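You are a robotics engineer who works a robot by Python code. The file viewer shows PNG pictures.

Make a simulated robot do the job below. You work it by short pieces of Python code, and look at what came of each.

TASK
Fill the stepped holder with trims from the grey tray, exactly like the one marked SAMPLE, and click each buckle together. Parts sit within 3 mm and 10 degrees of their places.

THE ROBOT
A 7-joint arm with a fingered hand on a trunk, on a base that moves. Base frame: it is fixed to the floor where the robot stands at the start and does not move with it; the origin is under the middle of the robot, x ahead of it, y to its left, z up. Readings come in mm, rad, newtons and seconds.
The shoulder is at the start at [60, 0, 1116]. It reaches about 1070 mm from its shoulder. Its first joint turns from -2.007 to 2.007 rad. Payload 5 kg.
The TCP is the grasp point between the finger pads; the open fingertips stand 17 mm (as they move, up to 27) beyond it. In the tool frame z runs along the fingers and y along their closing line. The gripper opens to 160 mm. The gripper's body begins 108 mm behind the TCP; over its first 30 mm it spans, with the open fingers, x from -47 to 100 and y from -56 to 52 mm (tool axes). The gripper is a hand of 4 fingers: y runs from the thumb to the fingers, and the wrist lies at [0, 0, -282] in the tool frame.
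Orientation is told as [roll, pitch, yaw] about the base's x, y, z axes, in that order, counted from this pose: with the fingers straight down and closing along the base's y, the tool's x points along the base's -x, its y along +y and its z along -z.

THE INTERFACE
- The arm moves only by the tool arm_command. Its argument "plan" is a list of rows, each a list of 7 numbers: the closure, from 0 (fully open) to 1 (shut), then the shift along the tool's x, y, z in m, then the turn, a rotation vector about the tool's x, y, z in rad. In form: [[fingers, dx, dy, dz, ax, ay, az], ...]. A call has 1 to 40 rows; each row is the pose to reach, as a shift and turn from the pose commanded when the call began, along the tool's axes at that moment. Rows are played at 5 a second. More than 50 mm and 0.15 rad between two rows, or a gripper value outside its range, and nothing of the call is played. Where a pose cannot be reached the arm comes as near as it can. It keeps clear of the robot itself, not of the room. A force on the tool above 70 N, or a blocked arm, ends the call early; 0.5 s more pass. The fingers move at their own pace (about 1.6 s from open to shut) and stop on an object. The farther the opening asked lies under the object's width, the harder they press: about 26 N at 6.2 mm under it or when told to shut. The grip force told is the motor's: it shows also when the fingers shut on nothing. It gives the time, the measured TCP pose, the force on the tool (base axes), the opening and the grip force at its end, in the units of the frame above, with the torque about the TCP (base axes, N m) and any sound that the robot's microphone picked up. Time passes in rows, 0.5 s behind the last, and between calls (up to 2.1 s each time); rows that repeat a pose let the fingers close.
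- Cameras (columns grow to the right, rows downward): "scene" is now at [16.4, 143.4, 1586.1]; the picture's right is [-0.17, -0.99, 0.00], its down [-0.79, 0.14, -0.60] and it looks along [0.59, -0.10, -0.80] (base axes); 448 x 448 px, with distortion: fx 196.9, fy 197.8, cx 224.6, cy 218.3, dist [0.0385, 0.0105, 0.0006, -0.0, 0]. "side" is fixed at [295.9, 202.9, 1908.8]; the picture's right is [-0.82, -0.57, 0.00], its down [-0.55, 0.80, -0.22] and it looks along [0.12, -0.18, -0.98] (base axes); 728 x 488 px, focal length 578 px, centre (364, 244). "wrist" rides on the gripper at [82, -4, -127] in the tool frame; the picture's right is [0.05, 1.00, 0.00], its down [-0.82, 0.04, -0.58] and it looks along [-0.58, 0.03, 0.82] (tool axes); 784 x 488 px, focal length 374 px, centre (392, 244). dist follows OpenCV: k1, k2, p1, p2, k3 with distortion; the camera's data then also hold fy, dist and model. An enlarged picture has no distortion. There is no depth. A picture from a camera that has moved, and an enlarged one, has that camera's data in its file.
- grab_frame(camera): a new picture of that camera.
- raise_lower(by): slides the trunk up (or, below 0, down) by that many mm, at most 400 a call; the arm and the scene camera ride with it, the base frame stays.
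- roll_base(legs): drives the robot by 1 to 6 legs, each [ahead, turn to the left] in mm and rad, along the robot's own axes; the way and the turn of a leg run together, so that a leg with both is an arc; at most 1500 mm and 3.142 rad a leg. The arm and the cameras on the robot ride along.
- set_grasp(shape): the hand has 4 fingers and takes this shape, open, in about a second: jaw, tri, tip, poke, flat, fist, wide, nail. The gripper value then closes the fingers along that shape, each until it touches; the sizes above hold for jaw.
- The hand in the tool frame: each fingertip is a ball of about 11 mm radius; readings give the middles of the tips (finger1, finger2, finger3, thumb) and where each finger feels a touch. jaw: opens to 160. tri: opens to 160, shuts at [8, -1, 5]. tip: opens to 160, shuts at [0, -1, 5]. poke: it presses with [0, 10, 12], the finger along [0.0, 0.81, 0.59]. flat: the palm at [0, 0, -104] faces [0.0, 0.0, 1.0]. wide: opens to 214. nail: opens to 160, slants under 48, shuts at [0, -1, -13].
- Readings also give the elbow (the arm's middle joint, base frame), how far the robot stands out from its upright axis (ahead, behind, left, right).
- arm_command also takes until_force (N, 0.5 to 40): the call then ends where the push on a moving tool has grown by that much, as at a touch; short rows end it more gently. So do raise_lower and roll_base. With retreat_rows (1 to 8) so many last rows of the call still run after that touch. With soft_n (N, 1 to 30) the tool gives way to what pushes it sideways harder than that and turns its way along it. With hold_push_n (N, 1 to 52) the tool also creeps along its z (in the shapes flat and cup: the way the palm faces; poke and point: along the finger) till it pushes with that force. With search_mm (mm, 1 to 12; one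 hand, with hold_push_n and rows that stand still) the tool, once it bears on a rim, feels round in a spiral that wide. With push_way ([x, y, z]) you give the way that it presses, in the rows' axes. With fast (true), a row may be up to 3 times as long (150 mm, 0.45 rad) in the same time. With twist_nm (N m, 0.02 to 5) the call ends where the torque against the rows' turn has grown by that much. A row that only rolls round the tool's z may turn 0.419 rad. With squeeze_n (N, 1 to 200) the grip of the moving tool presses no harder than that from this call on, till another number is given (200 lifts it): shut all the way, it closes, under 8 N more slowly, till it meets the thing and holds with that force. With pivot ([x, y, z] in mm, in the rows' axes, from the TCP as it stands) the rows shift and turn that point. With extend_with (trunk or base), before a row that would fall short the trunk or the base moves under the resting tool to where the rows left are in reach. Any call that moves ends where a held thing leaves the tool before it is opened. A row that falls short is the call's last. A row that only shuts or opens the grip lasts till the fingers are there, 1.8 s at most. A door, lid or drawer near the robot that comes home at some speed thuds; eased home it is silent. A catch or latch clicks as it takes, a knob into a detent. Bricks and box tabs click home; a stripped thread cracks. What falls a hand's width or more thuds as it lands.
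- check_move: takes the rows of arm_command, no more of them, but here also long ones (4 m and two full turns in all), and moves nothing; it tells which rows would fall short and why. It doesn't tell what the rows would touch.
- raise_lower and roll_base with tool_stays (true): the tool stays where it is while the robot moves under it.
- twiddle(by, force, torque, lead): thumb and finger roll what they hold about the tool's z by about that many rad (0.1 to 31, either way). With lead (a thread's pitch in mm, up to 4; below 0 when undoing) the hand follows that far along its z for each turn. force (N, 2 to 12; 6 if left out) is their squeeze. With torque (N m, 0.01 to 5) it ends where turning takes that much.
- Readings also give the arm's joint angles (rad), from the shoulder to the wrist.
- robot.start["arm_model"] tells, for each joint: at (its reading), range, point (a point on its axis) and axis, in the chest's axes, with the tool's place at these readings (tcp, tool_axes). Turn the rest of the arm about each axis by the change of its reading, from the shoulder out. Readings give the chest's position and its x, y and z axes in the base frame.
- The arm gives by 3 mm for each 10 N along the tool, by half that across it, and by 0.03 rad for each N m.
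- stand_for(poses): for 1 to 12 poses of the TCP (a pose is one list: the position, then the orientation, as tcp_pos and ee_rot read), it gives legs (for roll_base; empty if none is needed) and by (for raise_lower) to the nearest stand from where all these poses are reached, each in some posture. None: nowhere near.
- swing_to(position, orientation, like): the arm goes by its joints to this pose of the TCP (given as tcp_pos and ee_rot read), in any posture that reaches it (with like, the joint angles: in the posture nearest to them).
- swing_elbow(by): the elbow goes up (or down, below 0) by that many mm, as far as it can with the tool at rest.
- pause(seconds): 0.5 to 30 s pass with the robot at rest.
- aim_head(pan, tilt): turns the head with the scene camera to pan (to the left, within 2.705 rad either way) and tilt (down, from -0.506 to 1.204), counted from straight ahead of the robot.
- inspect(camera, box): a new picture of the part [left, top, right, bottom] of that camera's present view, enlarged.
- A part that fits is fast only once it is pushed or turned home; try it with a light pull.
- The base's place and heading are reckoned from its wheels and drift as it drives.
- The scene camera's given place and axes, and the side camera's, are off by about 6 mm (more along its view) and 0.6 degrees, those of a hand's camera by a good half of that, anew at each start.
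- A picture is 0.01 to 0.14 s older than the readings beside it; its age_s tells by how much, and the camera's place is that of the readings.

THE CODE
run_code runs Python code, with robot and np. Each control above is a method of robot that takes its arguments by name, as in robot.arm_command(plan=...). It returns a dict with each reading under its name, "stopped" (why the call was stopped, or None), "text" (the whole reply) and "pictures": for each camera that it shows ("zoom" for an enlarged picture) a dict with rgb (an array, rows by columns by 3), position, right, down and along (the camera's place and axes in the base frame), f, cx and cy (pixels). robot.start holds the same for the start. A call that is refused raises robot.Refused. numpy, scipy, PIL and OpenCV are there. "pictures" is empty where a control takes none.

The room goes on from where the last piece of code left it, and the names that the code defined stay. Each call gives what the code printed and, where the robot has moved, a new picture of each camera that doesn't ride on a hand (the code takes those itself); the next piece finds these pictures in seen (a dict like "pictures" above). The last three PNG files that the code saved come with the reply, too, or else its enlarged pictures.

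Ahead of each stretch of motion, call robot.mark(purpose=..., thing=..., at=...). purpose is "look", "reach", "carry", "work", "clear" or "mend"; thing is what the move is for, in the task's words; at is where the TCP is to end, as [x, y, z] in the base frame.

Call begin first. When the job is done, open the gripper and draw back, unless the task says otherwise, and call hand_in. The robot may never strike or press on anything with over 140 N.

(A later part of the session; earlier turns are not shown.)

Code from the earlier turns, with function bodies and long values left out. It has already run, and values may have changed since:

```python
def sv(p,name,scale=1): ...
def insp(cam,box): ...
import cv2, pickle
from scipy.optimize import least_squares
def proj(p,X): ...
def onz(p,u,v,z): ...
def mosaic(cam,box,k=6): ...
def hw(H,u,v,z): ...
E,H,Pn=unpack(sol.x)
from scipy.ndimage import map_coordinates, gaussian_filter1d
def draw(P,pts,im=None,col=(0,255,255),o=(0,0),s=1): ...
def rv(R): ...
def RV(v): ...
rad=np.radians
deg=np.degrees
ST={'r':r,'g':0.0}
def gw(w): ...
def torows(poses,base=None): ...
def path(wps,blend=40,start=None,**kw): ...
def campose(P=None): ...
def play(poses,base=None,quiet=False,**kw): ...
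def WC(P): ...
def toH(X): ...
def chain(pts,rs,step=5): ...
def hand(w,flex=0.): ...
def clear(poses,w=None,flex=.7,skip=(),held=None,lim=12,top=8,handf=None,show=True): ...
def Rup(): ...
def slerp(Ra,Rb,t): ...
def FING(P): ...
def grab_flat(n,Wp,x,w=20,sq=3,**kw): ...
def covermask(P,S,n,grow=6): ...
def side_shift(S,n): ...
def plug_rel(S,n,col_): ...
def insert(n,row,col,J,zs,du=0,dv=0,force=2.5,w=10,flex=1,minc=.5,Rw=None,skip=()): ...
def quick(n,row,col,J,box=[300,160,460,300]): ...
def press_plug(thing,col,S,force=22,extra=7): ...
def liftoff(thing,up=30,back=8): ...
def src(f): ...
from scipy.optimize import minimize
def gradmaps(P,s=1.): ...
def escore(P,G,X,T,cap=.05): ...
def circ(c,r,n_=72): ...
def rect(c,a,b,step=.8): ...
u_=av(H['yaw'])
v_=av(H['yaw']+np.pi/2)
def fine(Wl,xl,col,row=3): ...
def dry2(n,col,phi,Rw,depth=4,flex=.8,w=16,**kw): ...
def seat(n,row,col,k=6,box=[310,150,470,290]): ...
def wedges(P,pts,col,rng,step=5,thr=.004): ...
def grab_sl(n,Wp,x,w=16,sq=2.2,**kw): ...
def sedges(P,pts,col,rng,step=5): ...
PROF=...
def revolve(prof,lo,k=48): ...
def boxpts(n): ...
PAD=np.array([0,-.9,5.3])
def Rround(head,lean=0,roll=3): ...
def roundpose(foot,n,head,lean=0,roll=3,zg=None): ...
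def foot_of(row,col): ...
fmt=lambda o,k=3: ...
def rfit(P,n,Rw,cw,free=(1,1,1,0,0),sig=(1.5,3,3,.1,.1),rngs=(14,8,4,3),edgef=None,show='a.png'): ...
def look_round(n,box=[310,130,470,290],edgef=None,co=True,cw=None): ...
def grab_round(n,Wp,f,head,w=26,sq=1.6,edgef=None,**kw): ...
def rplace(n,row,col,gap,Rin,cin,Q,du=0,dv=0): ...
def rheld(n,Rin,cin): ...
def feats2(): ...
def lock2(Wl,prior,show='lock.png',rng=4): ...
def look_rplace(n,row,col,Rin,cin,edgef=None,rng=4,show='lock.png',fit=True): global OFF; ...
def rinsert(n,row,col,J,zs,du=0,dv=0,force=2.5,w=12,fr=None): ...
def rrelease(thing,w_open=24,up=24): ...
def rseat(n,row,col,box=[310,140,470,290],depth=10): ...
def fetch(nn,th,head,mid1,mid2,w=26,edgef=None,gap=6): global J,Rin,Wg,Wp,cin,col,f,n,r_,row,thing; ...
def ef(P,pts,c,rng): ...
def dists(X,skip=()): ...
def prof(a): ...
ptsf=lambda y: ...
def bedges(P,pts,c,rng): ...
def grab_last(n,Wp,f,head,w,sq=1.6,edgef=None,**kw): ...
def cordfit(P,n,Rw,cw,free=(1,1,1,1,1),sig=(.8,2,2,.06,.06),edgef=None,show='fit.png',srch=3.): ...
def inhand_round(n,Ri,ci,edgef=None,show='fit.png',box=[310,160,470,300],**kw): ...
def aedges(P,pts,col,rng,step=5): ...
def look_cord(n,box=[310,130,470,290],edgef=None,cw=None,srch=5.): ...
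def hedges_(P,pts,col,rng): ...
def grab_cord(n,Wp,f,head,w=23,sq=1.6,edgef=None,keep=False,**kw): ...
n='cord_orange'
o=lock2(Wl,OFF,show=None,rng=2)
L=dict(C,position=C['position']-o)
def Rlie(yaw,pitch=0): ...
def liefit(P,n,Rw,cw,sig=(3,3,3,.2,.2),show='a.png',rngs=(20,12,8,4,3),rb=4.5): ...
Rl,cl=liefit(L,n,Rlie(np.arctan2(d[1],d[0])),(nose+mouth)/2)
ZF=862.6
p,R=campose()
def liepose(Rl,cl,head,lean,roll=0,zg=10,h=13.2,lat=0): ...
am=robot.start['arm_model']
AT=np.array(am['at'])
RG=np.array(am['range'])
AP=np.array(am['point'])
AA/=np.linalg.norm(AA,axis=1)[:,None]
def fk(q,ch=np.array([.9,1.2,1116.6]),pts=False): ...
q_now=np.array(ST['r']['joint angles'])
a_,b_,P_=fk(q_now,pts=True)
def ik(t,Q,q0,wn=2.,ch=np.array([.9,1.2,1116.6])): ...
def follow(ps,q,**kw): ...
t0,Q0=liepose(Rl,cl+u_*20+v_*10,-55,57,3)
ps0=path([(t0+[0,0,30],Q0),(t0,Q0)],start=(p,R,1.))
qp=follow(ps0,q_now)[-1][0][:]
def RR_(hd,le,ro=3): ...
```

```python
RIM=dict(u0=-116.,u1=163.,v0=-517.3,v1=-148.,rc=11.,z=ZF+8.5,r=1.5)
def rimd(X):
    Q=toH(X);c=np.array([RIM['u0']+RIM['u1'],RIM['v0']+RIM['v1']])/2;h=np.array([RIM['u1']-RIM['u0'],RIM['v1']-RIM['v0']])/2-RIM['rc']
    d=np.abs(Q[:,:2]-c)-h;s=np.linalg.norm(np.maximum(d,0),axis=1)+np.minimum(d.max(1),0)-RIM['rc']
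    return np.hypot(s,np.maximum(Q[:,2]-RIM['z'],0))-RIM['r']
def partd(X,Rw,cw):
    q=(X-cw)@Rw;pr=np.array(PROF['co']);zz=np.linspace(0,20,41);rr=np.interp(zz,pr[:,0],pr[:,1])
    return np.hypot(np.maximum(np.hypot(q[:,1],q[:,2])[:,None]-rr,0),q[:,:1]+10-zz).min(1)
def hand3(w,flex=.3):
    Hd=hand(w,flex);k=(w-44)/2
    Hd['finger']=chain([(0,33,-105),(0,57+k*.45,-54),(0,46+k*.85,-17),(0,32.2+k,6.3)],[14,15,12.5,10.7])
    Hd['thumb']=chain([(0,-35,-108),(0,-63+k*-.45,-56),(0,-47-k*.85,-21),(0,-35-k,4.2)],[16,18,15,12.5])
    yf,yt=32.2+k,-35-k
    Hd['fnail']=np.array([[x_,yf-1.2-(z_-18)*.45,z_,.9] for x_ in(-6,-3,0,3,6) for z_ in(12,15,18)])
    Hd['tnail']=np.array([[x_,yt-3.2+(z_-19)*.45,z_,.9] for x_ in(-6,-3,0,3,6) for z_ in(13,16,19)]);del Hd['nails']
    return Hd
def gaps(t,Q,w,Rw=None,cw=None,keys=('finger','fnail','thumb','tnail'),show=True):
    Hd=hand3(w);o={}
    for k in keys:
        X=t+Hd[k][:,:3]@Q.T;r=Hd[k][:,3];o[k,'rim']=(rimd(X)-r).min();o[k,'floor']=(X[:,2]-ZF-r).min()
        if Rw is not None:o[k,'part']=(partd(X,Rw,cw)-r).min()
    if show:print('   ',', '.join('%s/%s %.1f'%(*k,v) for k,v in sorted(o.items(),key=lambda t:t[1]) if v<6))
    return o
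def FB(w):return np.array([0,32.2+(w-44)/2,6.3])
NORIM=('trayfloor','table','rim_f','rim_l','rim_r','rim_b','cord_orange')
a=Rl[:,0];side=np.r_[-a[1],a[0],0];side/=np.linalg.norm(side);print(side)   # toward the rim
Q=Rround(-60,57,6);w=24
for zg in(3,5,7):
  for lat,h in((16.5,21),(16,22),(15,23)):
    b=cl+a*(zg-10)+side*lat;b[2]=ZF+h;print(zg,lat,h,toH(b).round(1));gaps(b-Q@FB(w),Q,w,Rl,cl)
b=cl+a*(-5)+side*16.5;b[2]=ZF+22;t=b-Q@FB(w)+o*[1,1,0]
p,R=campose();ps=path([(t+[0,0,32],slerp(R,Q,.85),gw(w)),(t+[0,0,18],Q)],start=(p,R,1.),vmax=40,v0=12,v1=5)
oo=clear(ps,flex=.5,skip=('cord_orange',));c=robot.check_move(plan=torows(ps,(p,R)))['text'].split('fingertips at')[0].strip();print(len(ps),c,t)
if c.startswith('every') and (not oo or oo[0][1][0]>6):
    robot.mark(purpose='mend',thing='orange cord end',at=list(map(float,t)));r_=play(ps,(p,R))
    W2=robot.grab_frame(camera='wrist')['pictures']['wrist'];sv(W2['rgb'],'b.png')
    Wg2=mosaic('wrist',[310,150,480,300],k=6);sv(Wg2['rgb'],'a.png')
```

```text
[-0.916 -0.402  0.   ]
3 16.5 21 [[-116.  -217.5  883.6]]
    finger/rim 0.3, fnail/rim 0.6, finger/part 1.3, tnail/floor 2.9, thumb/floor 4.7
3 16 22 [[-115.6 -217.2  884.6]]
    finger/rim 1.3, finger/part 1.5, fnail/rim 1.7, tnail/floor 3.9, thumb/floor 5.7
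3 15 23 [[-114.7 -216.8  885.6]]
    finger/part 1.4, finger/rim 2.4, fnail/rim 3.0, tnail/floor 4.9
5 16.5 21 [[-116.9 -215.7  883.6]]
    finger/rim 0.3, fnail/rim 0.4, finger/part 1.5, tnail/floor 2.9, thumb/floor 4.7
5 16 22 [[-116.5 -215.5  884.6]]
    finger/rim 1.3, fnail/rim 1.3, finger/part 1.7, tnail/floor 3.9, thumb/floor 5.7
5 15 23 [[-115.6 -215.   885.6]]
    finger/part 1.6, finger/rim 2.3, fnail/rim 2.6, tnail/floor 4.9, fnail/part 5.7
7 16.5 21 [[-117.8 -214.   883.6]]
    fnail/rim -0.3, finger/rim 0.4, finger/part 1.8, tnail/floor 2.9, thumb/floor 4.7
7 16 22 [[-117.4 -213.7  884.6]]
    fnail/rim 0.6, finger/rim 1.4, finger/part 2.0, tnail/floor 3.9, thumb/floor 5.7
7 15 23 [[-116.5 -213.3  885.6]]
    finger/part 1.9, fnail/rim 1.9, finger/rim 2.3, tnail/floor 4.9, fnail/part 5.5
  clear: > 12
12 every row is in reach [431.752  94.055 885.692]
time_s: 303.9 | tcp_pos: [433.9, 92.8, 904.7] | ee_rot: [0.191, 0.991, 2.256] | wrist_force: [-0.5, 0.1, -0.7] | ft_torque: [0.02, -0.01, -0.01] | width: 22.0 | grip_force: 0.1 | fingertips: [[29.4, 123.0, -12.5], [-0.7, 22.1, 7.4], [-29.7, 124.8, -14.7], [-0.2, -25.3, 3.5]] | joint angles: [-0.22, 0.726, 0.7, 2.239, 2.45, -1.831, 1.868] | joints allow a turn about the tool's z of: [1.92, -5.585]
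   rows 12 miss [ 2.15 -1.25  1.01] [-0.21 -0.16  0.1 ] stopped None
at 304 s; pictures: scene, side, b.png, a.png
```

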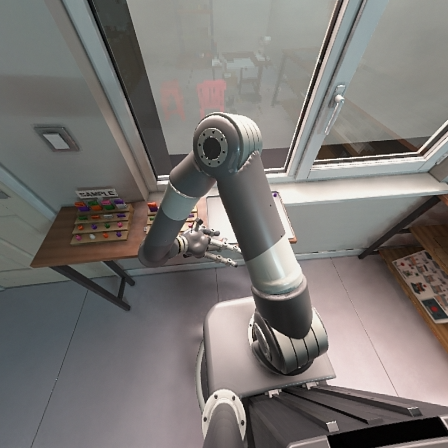

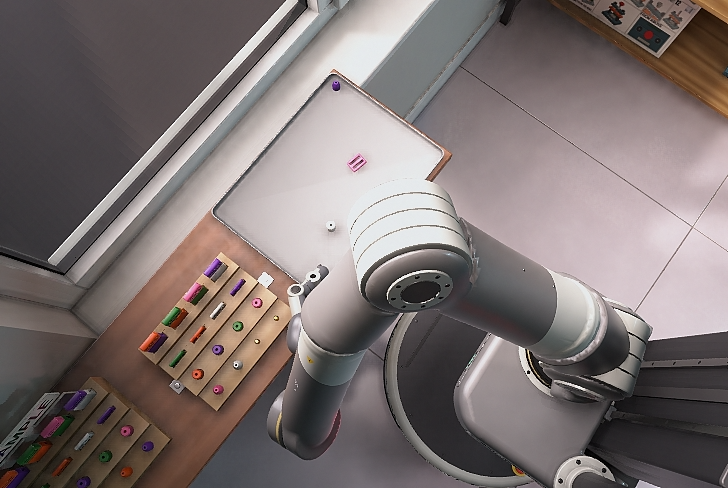

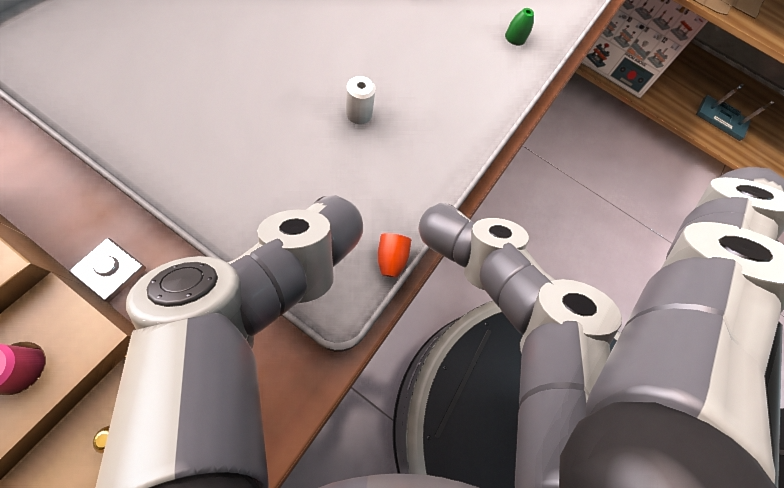

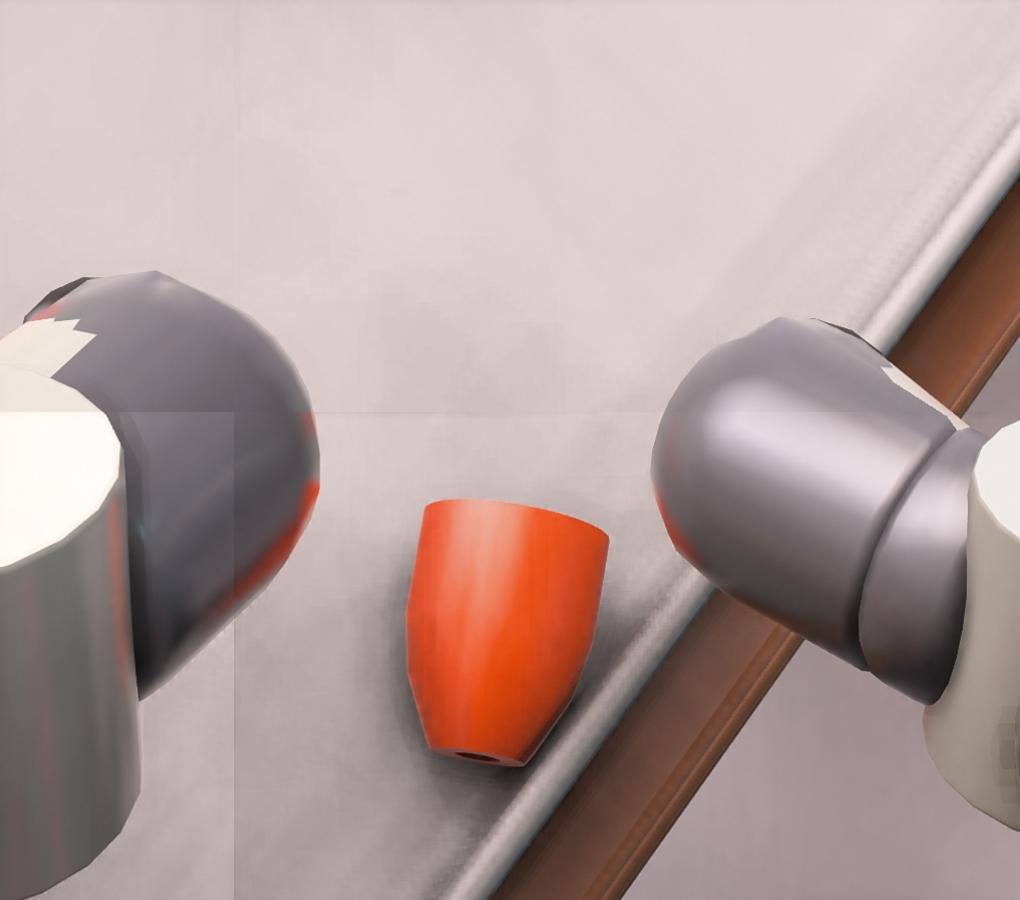

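```python
C2=WC(Wg2);p2,R2=campose(Wg2)
g0=onz(C2,498,635,ZF+8)
Rl2,cl2=liefit(C2,n,Rl,g0,show='a.png')
o2=cl2-cl;print('offset by the part',o2.round(2),'rot',deg(rv(Rl2@Rl.T)).round(1))
Wl2=mosaic('wrist',[0,200,200,488],k=3);ol=lock2(Wl2,o2,show='lock.png',rng=3)
L2=dict(C2,position=C2['position']-o2)
for zz_ in(7,8.5,10,11.5):
    print(zz_,'outer edge view1',[toH(onz(L,*px,ZF+zz_))[0,0].round(2) for px in[(450,442),(700,434),(950,425)]],'view2',[toH(onz(L2,*px,ZF+zz_))[0,0].round(2) for px in[(490,899),(600,747),(708,596),(1018,178)]],'inner',[toH(onz(L2,*px,ZF+zz_))[0,0].round(2) for px in[(447,895),(560,741),(670,590)]])
print(toH(L['position']),toH(L2['position']))
```

```text
liefit n 157 0 med 0.31 p90 1.44 c [431.84  87.79 869.3 ] yaw 113.5 pitch -10.8
offset by the part [ 2.01  0.6  -1.31] rot [ 0.4  0.2 -0.2]
lock2 n 58 score 0.92 off [0.63 0.94 0.39]
7 outer edge view1 [np.float64(-118.14), np.float64(-118.35), np.float64(-118.45)] view2 [np.float64(-116.92), np.float64(-116.82), np.float64(-116.62), np.float64(-116.84)] inner [np.float64(-113.94), np.float64(-113.83), np.float64(-113.67)]
8.5 outer edge view1 [np.float64(-117.28), np.float64(-117.49), np.float64(-117.59)] view2 [np.float64(-116.96), np.float64(-116.86), np.float64(-116.66), np.float64(-116.88)] inner [np.float64(-114.0), np.float64(-113.9), np.float64(-113.74)]
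10 outer edge view1 [np.float64(-116.42), np.float64(-116.63), np.float64(-116.73)] view2 [np.float64(-117.0), np.float64(-116.9), np.float64(-116.7), np.float64(-116.92)] inner [np.float64(-114.06), np.float64(-113.96), np.float64(-113.8)]
11.5 outer edge view1 [np.float64(-115.57), np.float64(-115.77), np.float64(-115.87)] view2 [np.float64(-117.04), np.float64(-116.94), np.float64(-116.74), np.float64(-116.96)] inner [np.float64(-114.13), np.float64(-114.03), np.float64(-113.87)]
[[  -6.933 -183.466 1064.318]] [[-121.548 -137.169 1046.926]]
at 304 s; pictures: a.png, lock.png
```

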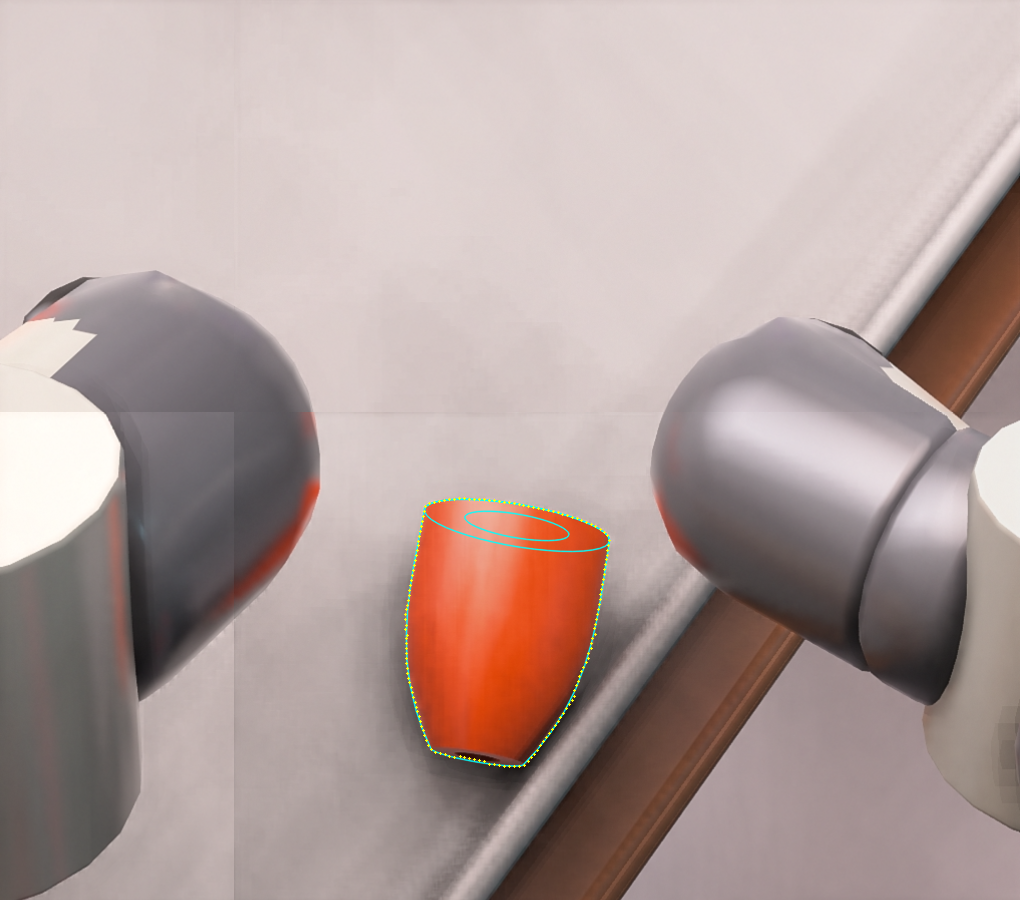

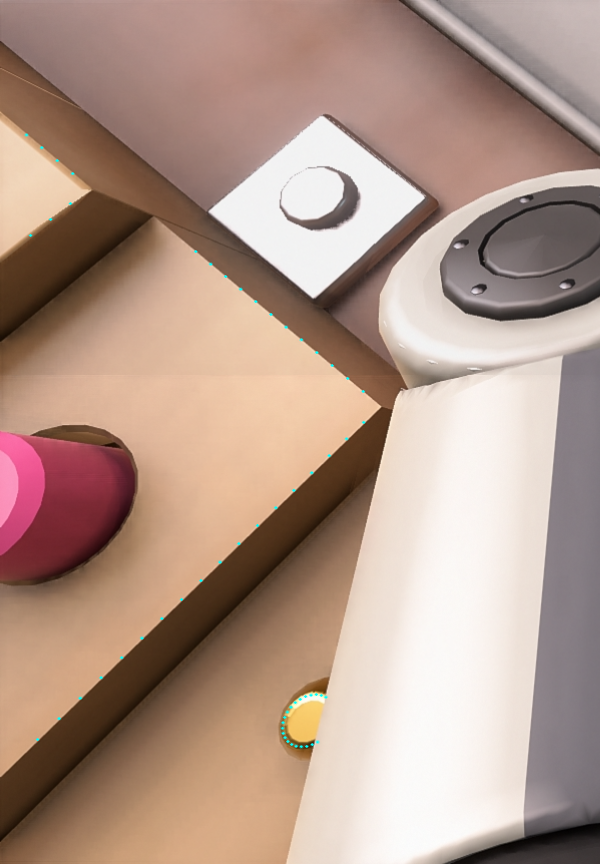

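```python
RIM.update(u0=-115.3,z=ZF+9.2)
def TB(w):return np.array([0,-35-(w-44)/2,4.2])
a=Rl[:,0];ah=np.r_[a[:2],0]/np.linalg.norm(a[:2]);side=np.r_[-ah[1],ah[0],0]
for d in(18,22,26,30):
    c_=cl-side*d;t,Q=liepose(Rl,c_,-64,57,1,zg=10,h=13.4);print('roll by',d,toH(c_).round(1));gaps(t,Q,20,Rl,c_)
print('thumb as roller')
Rlev=Rlie(np.arctan2(a[1],a[0]));c0=cl.copy();c0[2]=ZF+8
Q=Rround(-64,57,1);w=22
def rollpose(phi,phi0,dist,zg,Q,B,c0):
    s=dist*rad(phi-phi0);c_=c0-side*s;b=c_+ah*(zg-10)+side*dist*np.cos(rad(phi))+[0,0,dist*np.sin(rad(phi))];return b-Q@B,c_
for zg in(5,6.5):
  for phi in(55,70,90,110,130):
    t,c_=rollpose(phi,55,20.5,zg,Q,TB(w),c0);print(zg,phi,end='');gaps(t,Q,w,Rlev,c_)
print('finger as roller')
for zg in(5,6.5):
  for phi in(55,70,90,110,130):
    t,c_=rollpose(phi,55,18.7,zg,Q,FB(w),c0);print(zg,phi,end='');gaps(t,Q,w,Rlev,c_)
```

```text
roll by 18 [[ -88.5 -195.6  870.6]]
    finger/rim -4.9, tnail/floor -0.4, fnail/floor 0.9, thumb/floor 1.1, finger/floor 2.5, thumb/part 2.8, finger/part 3.0, thumb/rim 3.8, fnail/rim 5.3
roll by 22 [[ -85.  -193.7  870.6]]
    finger/rim -3.1, tnail/floor -0.4, fnail/floor 0.9, thumb/floor 1.1, finger/floor 2.5, thumb/part 2.8, finger/part 3.0, thumb/rim 3.0
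roll by 26 [[ -81.4 -191.9  870.6]]
    finger/rim -1.9, tnail/floor -0.4, fnail/floor 0.9, thumb/floor 1.1, thumb/rim 2.3, finger/floor 2.5, thumb/part 2.8, finger/part 3.0
roll by 30 [[ -77.8 -190.1  870.6]]
    tnail/floor -0.4, finger/rim -0.2, fnail/floor 0.9, thumb/floor 1.1, thumb/rim 1.9, finger/floor 2.5, thumb/part 2.8, finger/part 3.0
thumb as roller
5 55    thumb/part -0.1, tnail/part 0.1, thumb/rim 1.8
5 70    thumb/part -0.1, tnail/part 0.5
5 90    thumb/part -0.1, tnail/part 1.6
5 110    thumb/part -0.1, fnail/rim 4.3, tnail/part 4.8, finger/rim 5.6
5 130    thumb/part -0.0, finger/rim 5.2
6.5 55    tnail/part -0.0, thumb/part -0.0, thumb/rim 1.7
6.5 70    tnail/part -0.8, thumb/part -0.0
6.5 90    thumb/part -0.0, tnail/part 1.2
6.5 110    thumb/part -0.0, tnail/part 3.8, fnail/rim 4.1, finger/rim 5.7
6.5 130    thumb/part -0.0, finger/rim 4.8
finger as roller
5 55    finger/part -0.1, fnail/part 1.8, finger/rim 2.4, fnail/rim 4.3
5 70    finger/part -0.0, fnail/part 0.6
5 90    finger/part -0.0, fnail/part 0.0
5 110    finger/part -0.0, fnail/part 1.1
5 130    finger/part -0.0, fnail/part 3.2
6.5 55    finger/part -0.0, fnail/part 1.3, finger/rim 2.2, fnail/rim 3.9
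6.5 70    fnail/part -0.9, finger/part -0.0
6.5 90    fnail/part -0.9, finger/part -0.0
6.5 110    finger/part -0.0, fnail/part 0.9
6.5 130    finger/part -0.0, fnail/part 3.2, thumb/rim 5.8
at 304 s; pictures: none, as the robot has not moved
```

```python
w=22;Qr=Rround(-65,55,4);TBr=np.array([0,-25.0,4.0]);FBr=np.array([0,22.1,6.8])
t,c_=rollpose(57,57,19.3,4.5,Qr,TBr,c0);t1=t+o2+[0,0,10.5]
p,R=campose();ps=path([(t1,Qr)],start=(p,R,ST['g']),vmax=30,v0=12,v1=5)
for q,Q,g in ps:gaps(q-o2,Q,24,Rl,cl)
oo=clear(ps,flex=.5,skip=('cord_orange',))
arc=[(rollpose(ph,57,19.3,4.5,Qr,TBr,c0)[0]+o2,Qr,ST['g']) for ph in np.linspace(57,135,9)];clear(arc,flex=.5,skip=NORIM)
c=robot.check_move(plan=torows(ps+arc,(p,R)))['text'].split('fingertips at')[0].strip();print(len(ps),c,p,t1)
if c.startswith('every'):
    robot.mark(purpose='mend',thing='orange cord end',at=list(map(float,t+o2)));r_=play(ps,(p,R))
    Wg2=mosaic('wrist',[290,150,470,300],k=6);sv(Wg2['rgb'],'a.png')
```

```text
tnail/part 5.1, thumb/part 5.7
    
  clear: thumb/rim_f 9.1@2, nails/rim_f 11.1@2
  clear: > 12
3 every row is in reach [434.863  92.959 904.659] [400.588  71.026 900.009]
time_s: 304.9 | tcp_pos: [399.3, 71.0, 901.0] | ee_rot: [0.126, 0.946, 2.11] | wrist_force: [-0.3, -0.3, 0.2] | ft_torque: [-0.01, 0.0, 0.0] | width: 22.0 | grip_force: 0.0 | fingertips: [[29.4, 123.0, -12.5], [-0.7, 22.1, 7.4], [-29.7, 124.8, -14.7], [-0.2, -25.3, 3.5]] | joint angles: [-0.187, 0.672, 0.714, 2.32, 2.48, -1.735, 1.909] | joints allow a turn about the tool's z of: [1.92, -5.585]
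   rows 3 miss [-1.29 -0.03  0.99] [ 0.44  0.44 -0.01] stopped None
at 305 s; pictures: scene, side, a.png
```

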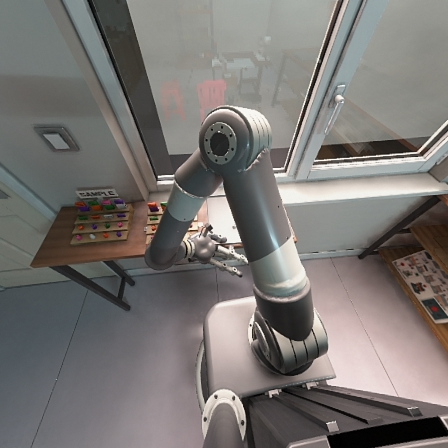

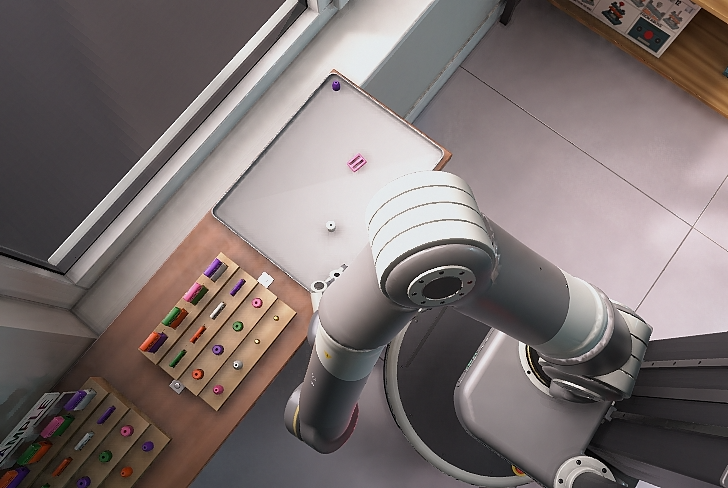

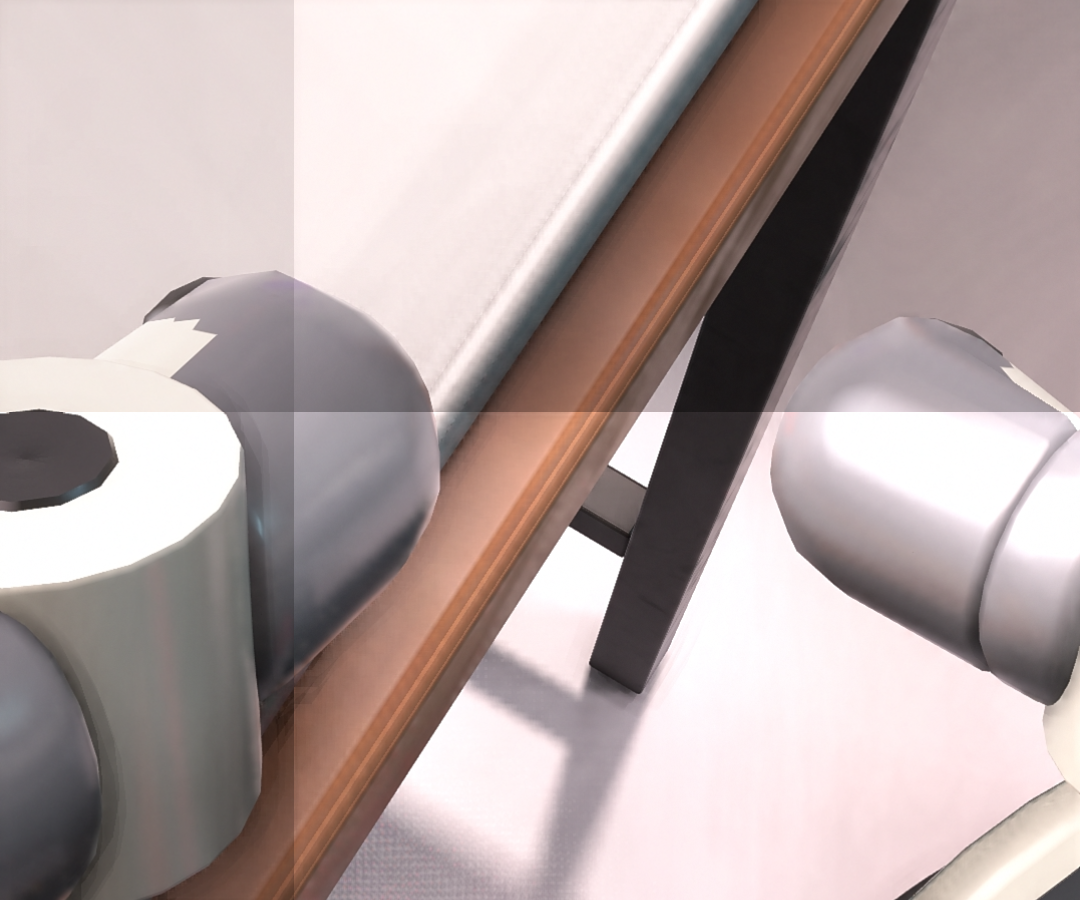

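```python
W3=robot.grab_frame(camera='wrist')['pictures']['wrist'];sv(W3['rgb'],'b.png')
C3=WC(Wg2);im=Wg2['rgb'].copy()
def rimpts(o,du=0,dz=0):
    vv=np.linspace(-300,-160,71);return np.array([hw(H,RIM['u0']+du,v,RIM['z']+dz) for v in vv])+o
for q in proj(C3,rimpts(o2)):cv2.circle(im,tuple(np.round(q*16).astype(int)),24,(255,0,0),-1,cv2.LINE_AA,4)
draw(C3,boxpts(n)@Rl.T+cl+o2,im);sv(im,'a.png')
def homog_shift(Pa,Pb,z,box,oa):
    """offset of view b that makes the plane z match view a (whose offset is oa)"""
    A=dict(WC(Pa));A['position']=A['position']-oa;B=WC(Pb)
    ga=cv2.GaussianBlur(cv2.cvtColor(Pa['rgb'],cv2.COLOR_RGB2GRAY).astype(np.float32),(0,0),.8);gb=cv2.GaussianBlur(cv2.cvtColor(Pb['rgb'],cv2.COLOR_RGB2GRAY).astype(np.float32),(0,0),.8)
    X=np.array([onz(A,u,v,z) for u in np.arange(box[0],box[2],1.) for v in np.arange(box[1],box[3],1.)]);va=map_coordinates(ga,proj(A,X).T[::-1],order=1);va=(va-va.mean())/va.std()
    def sc(d):
        vb=map_coordinates(gb,proj(B,X+np.r_[d,oa[2]]).T[::-1],order=1);return -(va*(vb-vb.mean())/vb.std()).mean()
    g=np.arange(-5,5.1,.5);b=min((sc(oa[:2]+[i,j]),i,j) for i in g for j in g);s=minimize(sc,oa[:2]+b[1:],method='Nelder-Mead');return s.x,-s.fun
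print('bar_white',homog_shift(W2,W3,ZF+24,[346,75,376,96],o2),'green',homog_shift(W2,W3,ZF+10,[503,5,537,48],o2),'o2',o2)
```

```text
bar_white (array([1.1  , 0.857]), np.float64(0.9785162210464478)) green (array([ 3.511, -5.365]), np.float64(0.12056518346071243)) o2 [ 2.006  0.601 -1.31 ]
at 305 s; pictures: b.png, a.png
```

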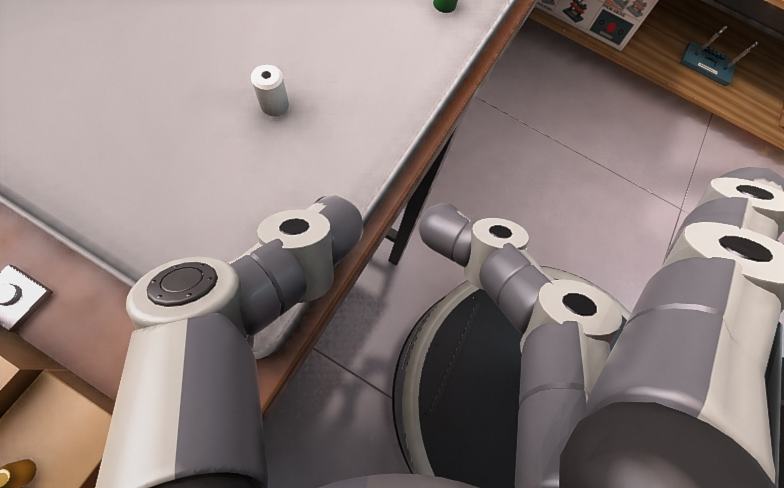

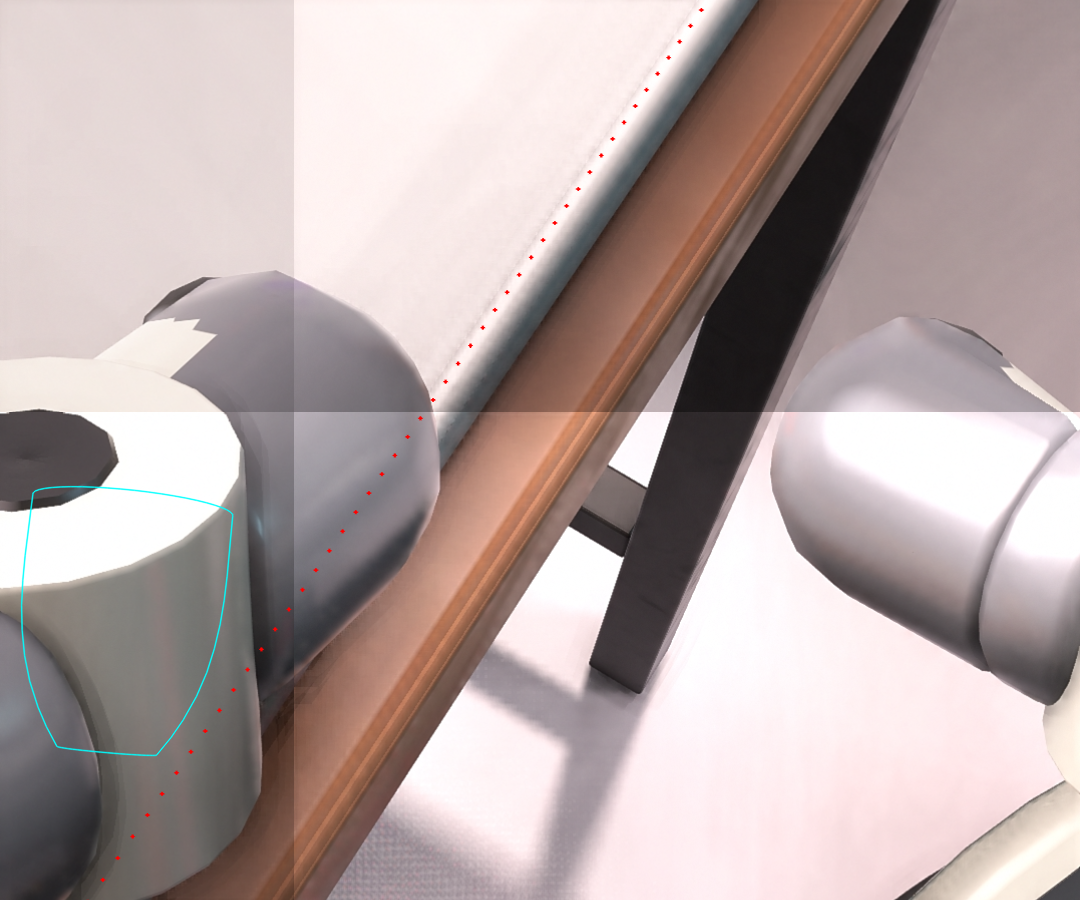

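```python
o3=np.array([1.1,.8,-1.0]);p,R=campose();Qr=R
t=rollpose(57,57,19.3,4.5,Qr,TBr,c0)[0]+o3;g=ST['g']
print(p,t)
ps=[(p+(t-p)*[a_,a_,b_],Qr,g) for a_,b_ in[(.7,.35),(1,.7),(1,.92),(1,1)]]
robot.mark(purpose='mend',thing='orange cord end',at=list(map(float,t)));r_=play(ps,(p,R),until_force=3)
print(r_.get('touch'))
Wg3=mosaic('wrist',[290,150,470,300],k=6);sv(Wg3['rgb'],'a.png')
```

```text
[399.374  70.91  901.164] [399.717  71.165 889.916]
time_s: 306.0 | tcp_pos: [399.5, 71.2, 888.1] | ee_rot: [0.128, 0.948, 2.11] | wrist_force: [0.2, -0.2, 2.3] | ft_torque: [-0.01, -0.05, -0.02] | width: 22.2 | grip_force: 0.0 | fingertips: [[29.4, 123.0, -12.5], [-0.7, 22.1, 7.4], [-29.7, 124.8, -14.7], [-0.2, -25.3, 3.5]] | touch: [-, -, -, [-9.8, -23.5, 10.1]] | joint angles: [-0.194, 0.714, 0.702, 2.313, 2.457, -1.738, 1.941] | joints allow a turn about the tool's z of: [1.92, -5.76]
   rows 4 miss [-0.22  0.03 -1.82] [-0.09  0.08 -0.18] stopped None
[None, None, None, [-9.8, -23.5, 10.1]]
at 306 s; pictures: scene, side, a.png
```

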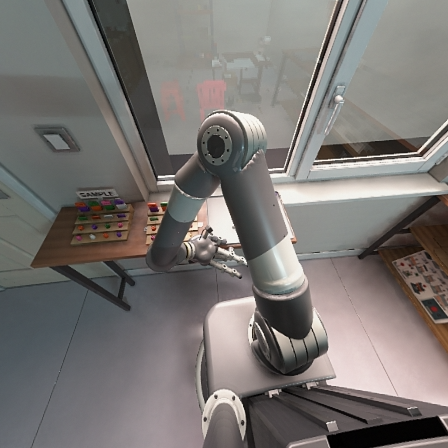

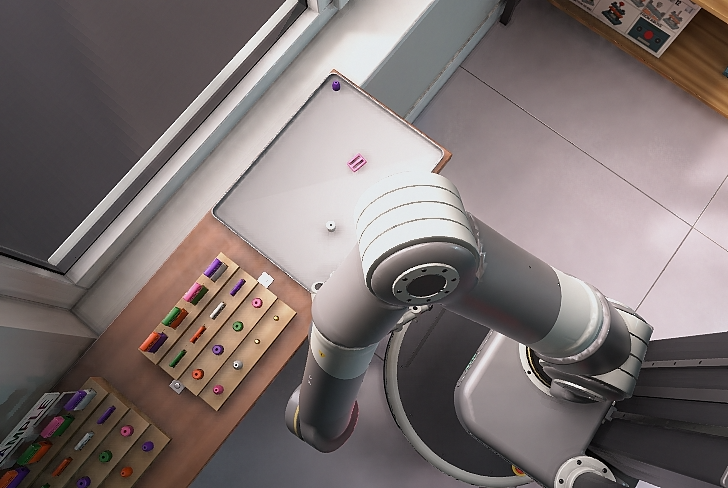

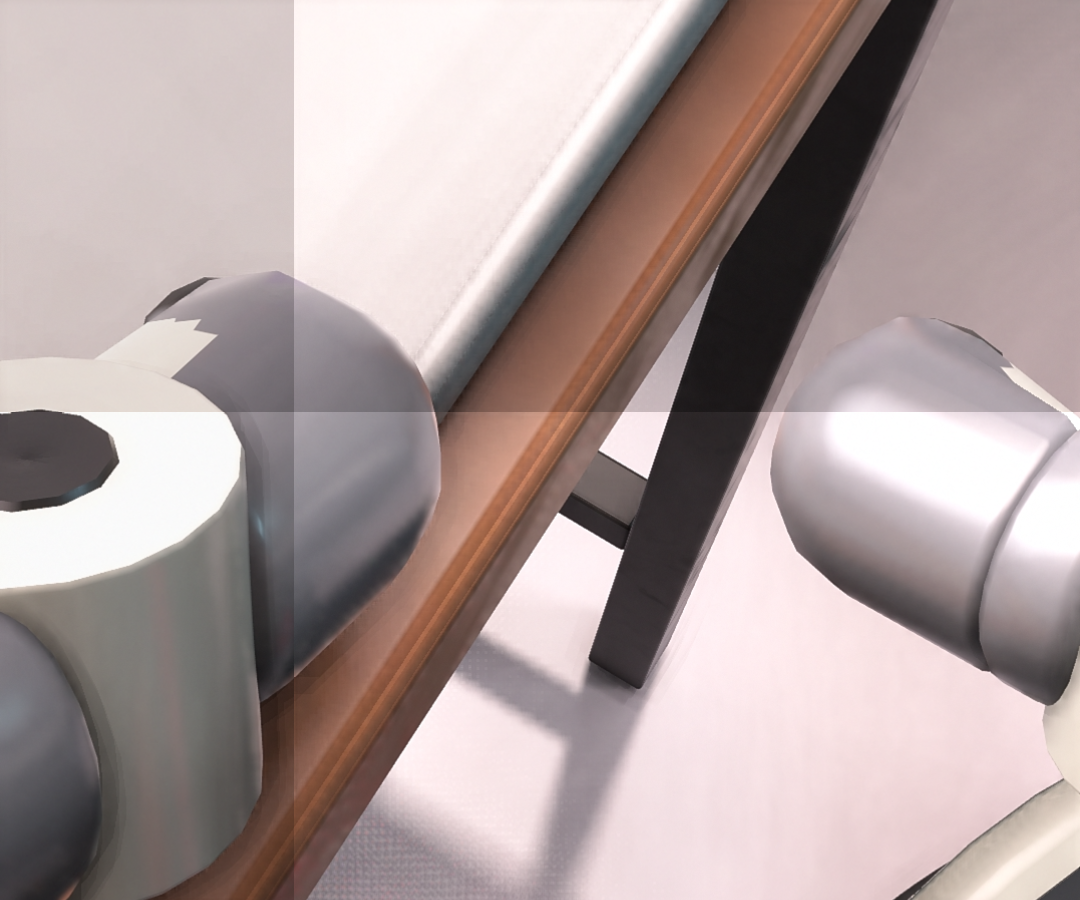

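```python
W4=mosaic('wrist',[100,120,420,400],k=3);sv(W4['rgb'],'b.png')
z=insp('side',[270,240,370,340]);sv(z['rgb'],'a.png')
z=insp('scene',[170,205,250,285]);sv(z['rgb'],'c.png')
p,R=campose();print(toH(p+R@np.array([-9.8,-23.5,10.1])-o3),ZF)
```

```text
[[-113.652 -213.777  874.312]] 862.6
at 306 s; pictures: b.png, a.png, c.png
```

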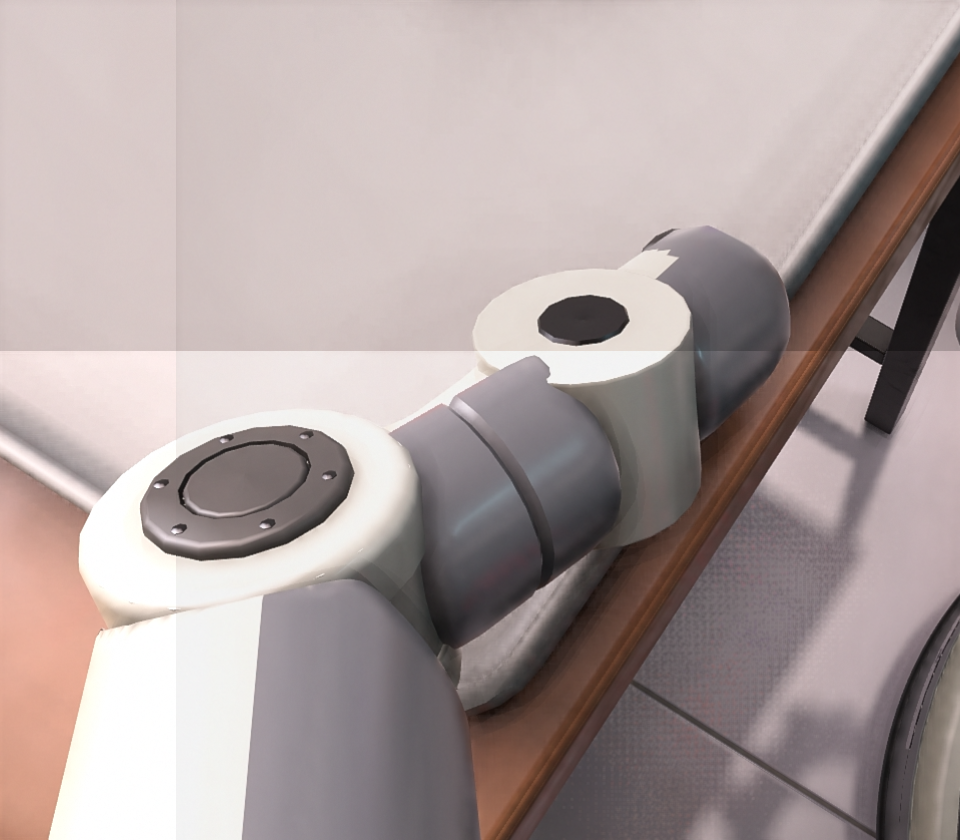

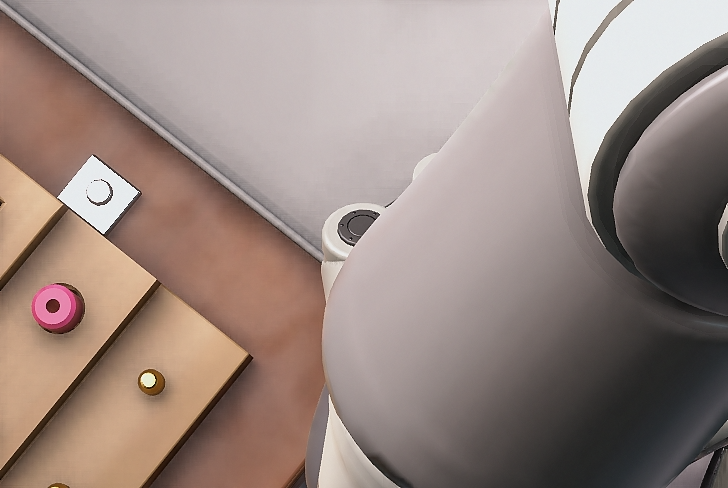

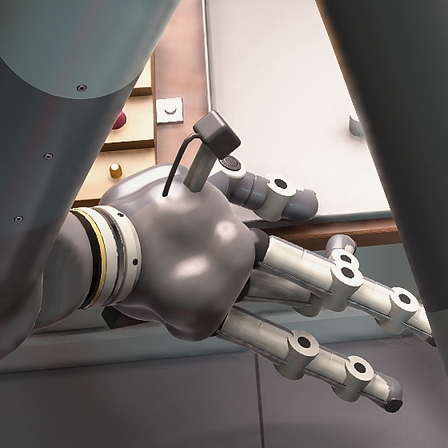

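```python
p,R=campose();g=ST['g']
ps=[(p-side*d+[0,0,h],R,g) for d,h in[(3,1.3),(7.5,2.7),(12.5,3.5),(17.5,3.8),(22.5,3.8),(27.5,3.8),(32.5,3.7),(37.5,3.5),(42.5,3.4),(47.5,3.4),(52,3.6)]]
for q,Q,_ in ps[5:]:gaps(q-o3-[0,0,.8],Q,24)
clear(ps,flex=.5,skip=NORIM)
robot.mark(purpose='mend',thing='orange cord end',at=list(map(float,ps[-1][0])));r_=play(ps,(p,R),until_force=9)
Wg3=mosaic('wrist',[290,150,470,300],k=6);sv(Wg3['rgb'],'a.png')
W4=robot.grab_frame(camera='wrist')['pictures']['wrist'];sv(W4['rgb'],'b.png')
```

```text
fnail/rim 4.6
    fnail/rim 5.8
    
    
  clear: > 12
time_s: 308.7 | tcp_pos: [446.6, 92.3, 891.5] | ee_rot: [0.131, 0.946, 2.113] | wrist_force: [0.0, 1.0, 0.2] | ft_torque: [-0.02, -0.01, -0.03] | width: 22.4 | grip_force: 0.0 | fingertips: [[29.4, 123.0, -12.5], [-0.7, 22.1, 7.4], [-29.7, 124.8, -14.7], [-0.7, -23.8, 4.8]] | joint angles: [-0.188, 0.756, 0.682, 2.171, 2.454, -1.787, 1.855] | joints allow a turn about the tool's z of: [1.92, -5.585]
   rows 11 miss [-0.81 -0.04 -0.94] [-0.06  0.18  0.02] stopped None
at 309 s; pictures: scene, side, a.png, b.png
```

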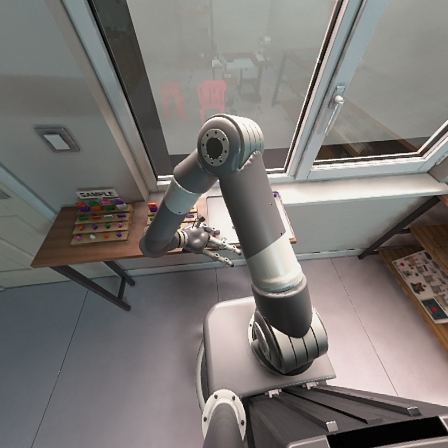

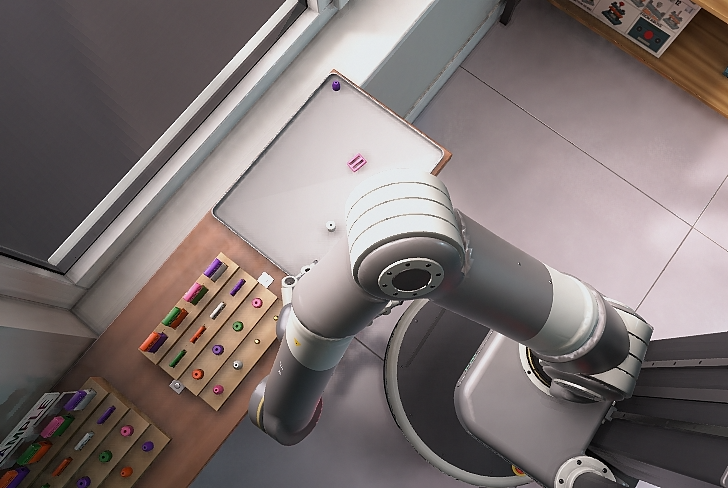

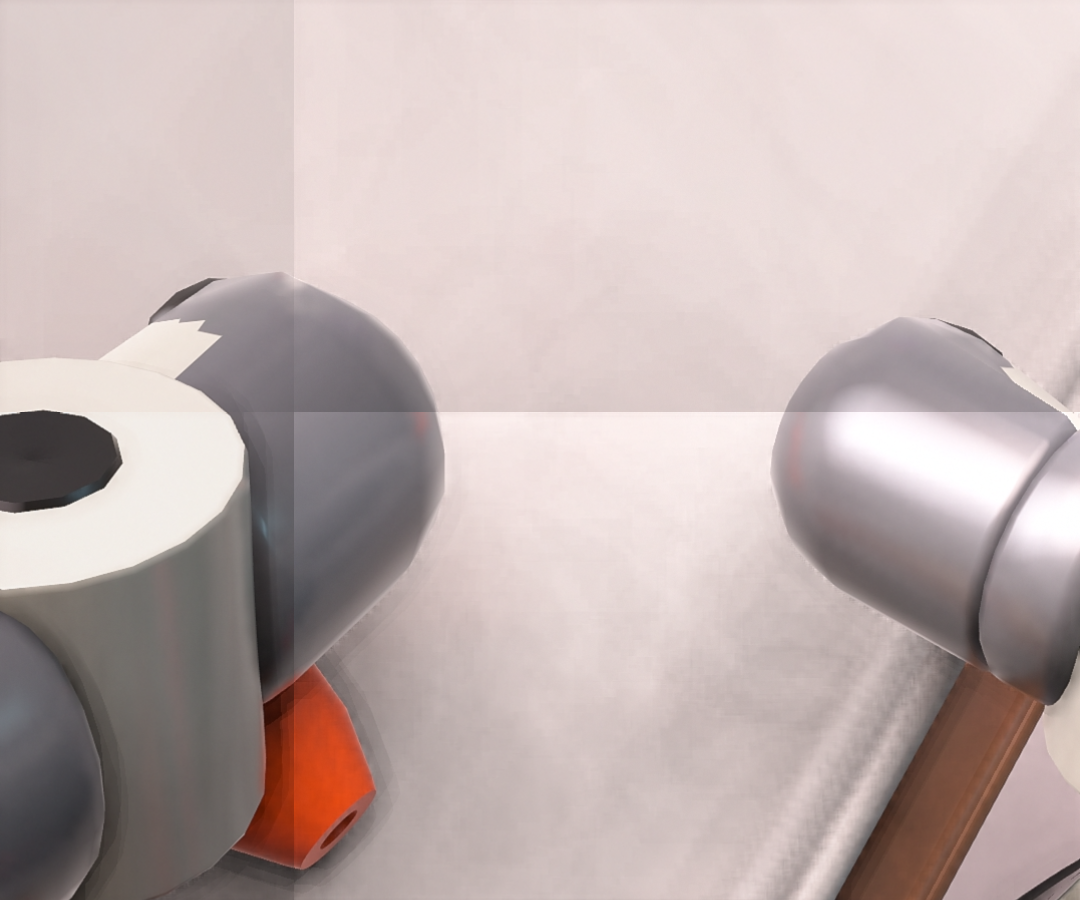

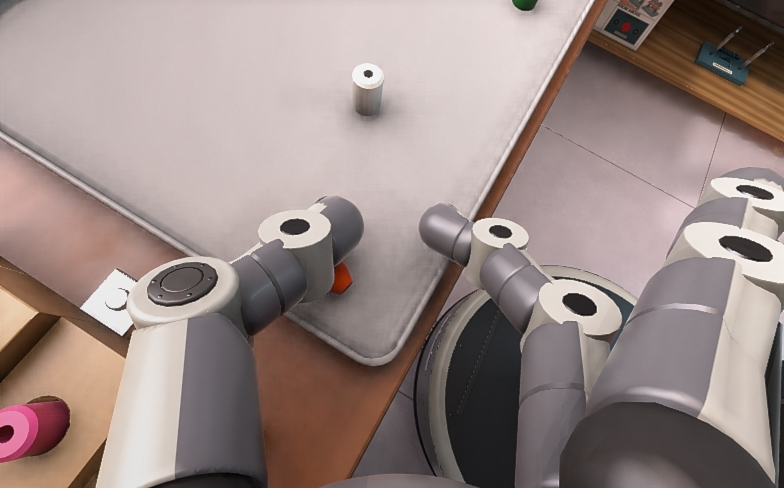

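```python
print('bar_white',homog_shift(W2,W4,ZF+24,[346,75,376,96],o2))
Wg3=mosaic('wrist',[290,230,400,320],k=6);C3=WC(Wg3);sv(Wg3['rgb'],'b.png')
o4=np.r_[homog_shift(W2,W4,ZF+24,[346,75,376,96],o2)[0],o2[2]]
nose=onz(C3,338,828-480,ZF+6+o4[2]);print('nose',toH(nose-o4))
hh=rad(168);R_=Rlie(hh,rad(-11));c_=nose-R_[:,0]*10
_F=FING(C3);m=np.zeros(_F.shape,np.uint8);cv2.fillPoly(m,[np.array([[0,0],[660,0],[325,192],[275,232],[275,325],[240,372],[150,420],[0,500]])],1);C3['_fing']=m>0
Rl3,cl3=liefit(C3,n,R_,c_,sig=(3,3,1,.05,.3),show='a.png',rngs=(20,12,8,6))
print(toH(cl3-o4))
for px in [(300,330),(320,342),(345,357)]:print('left rim outer',toH(onz(WC(W4),*px,RIM['z']+o4[2])-o4))
```

```text
bar_white (array([-0.348,  1.246]), np.float64(0.9966242909431458))
nose [[ -81.473 -174.214  868.6  ]]
liefit n 61 0 med 0.4 p90 1.49 c [463.68 114.2  868.6 ] yaw 166.7 pitch -16.4
[[ -71.98  -175.982  869.915]]
left rim outer [[ -75.052 -148.117  871.8  ]]
left rim outer [[ -84.996 -148.309  871.8  ]]
left rim outer [[ -97.303 -148.546  871.8  ]]
at 309 s; pictures: b.png, a.png
```

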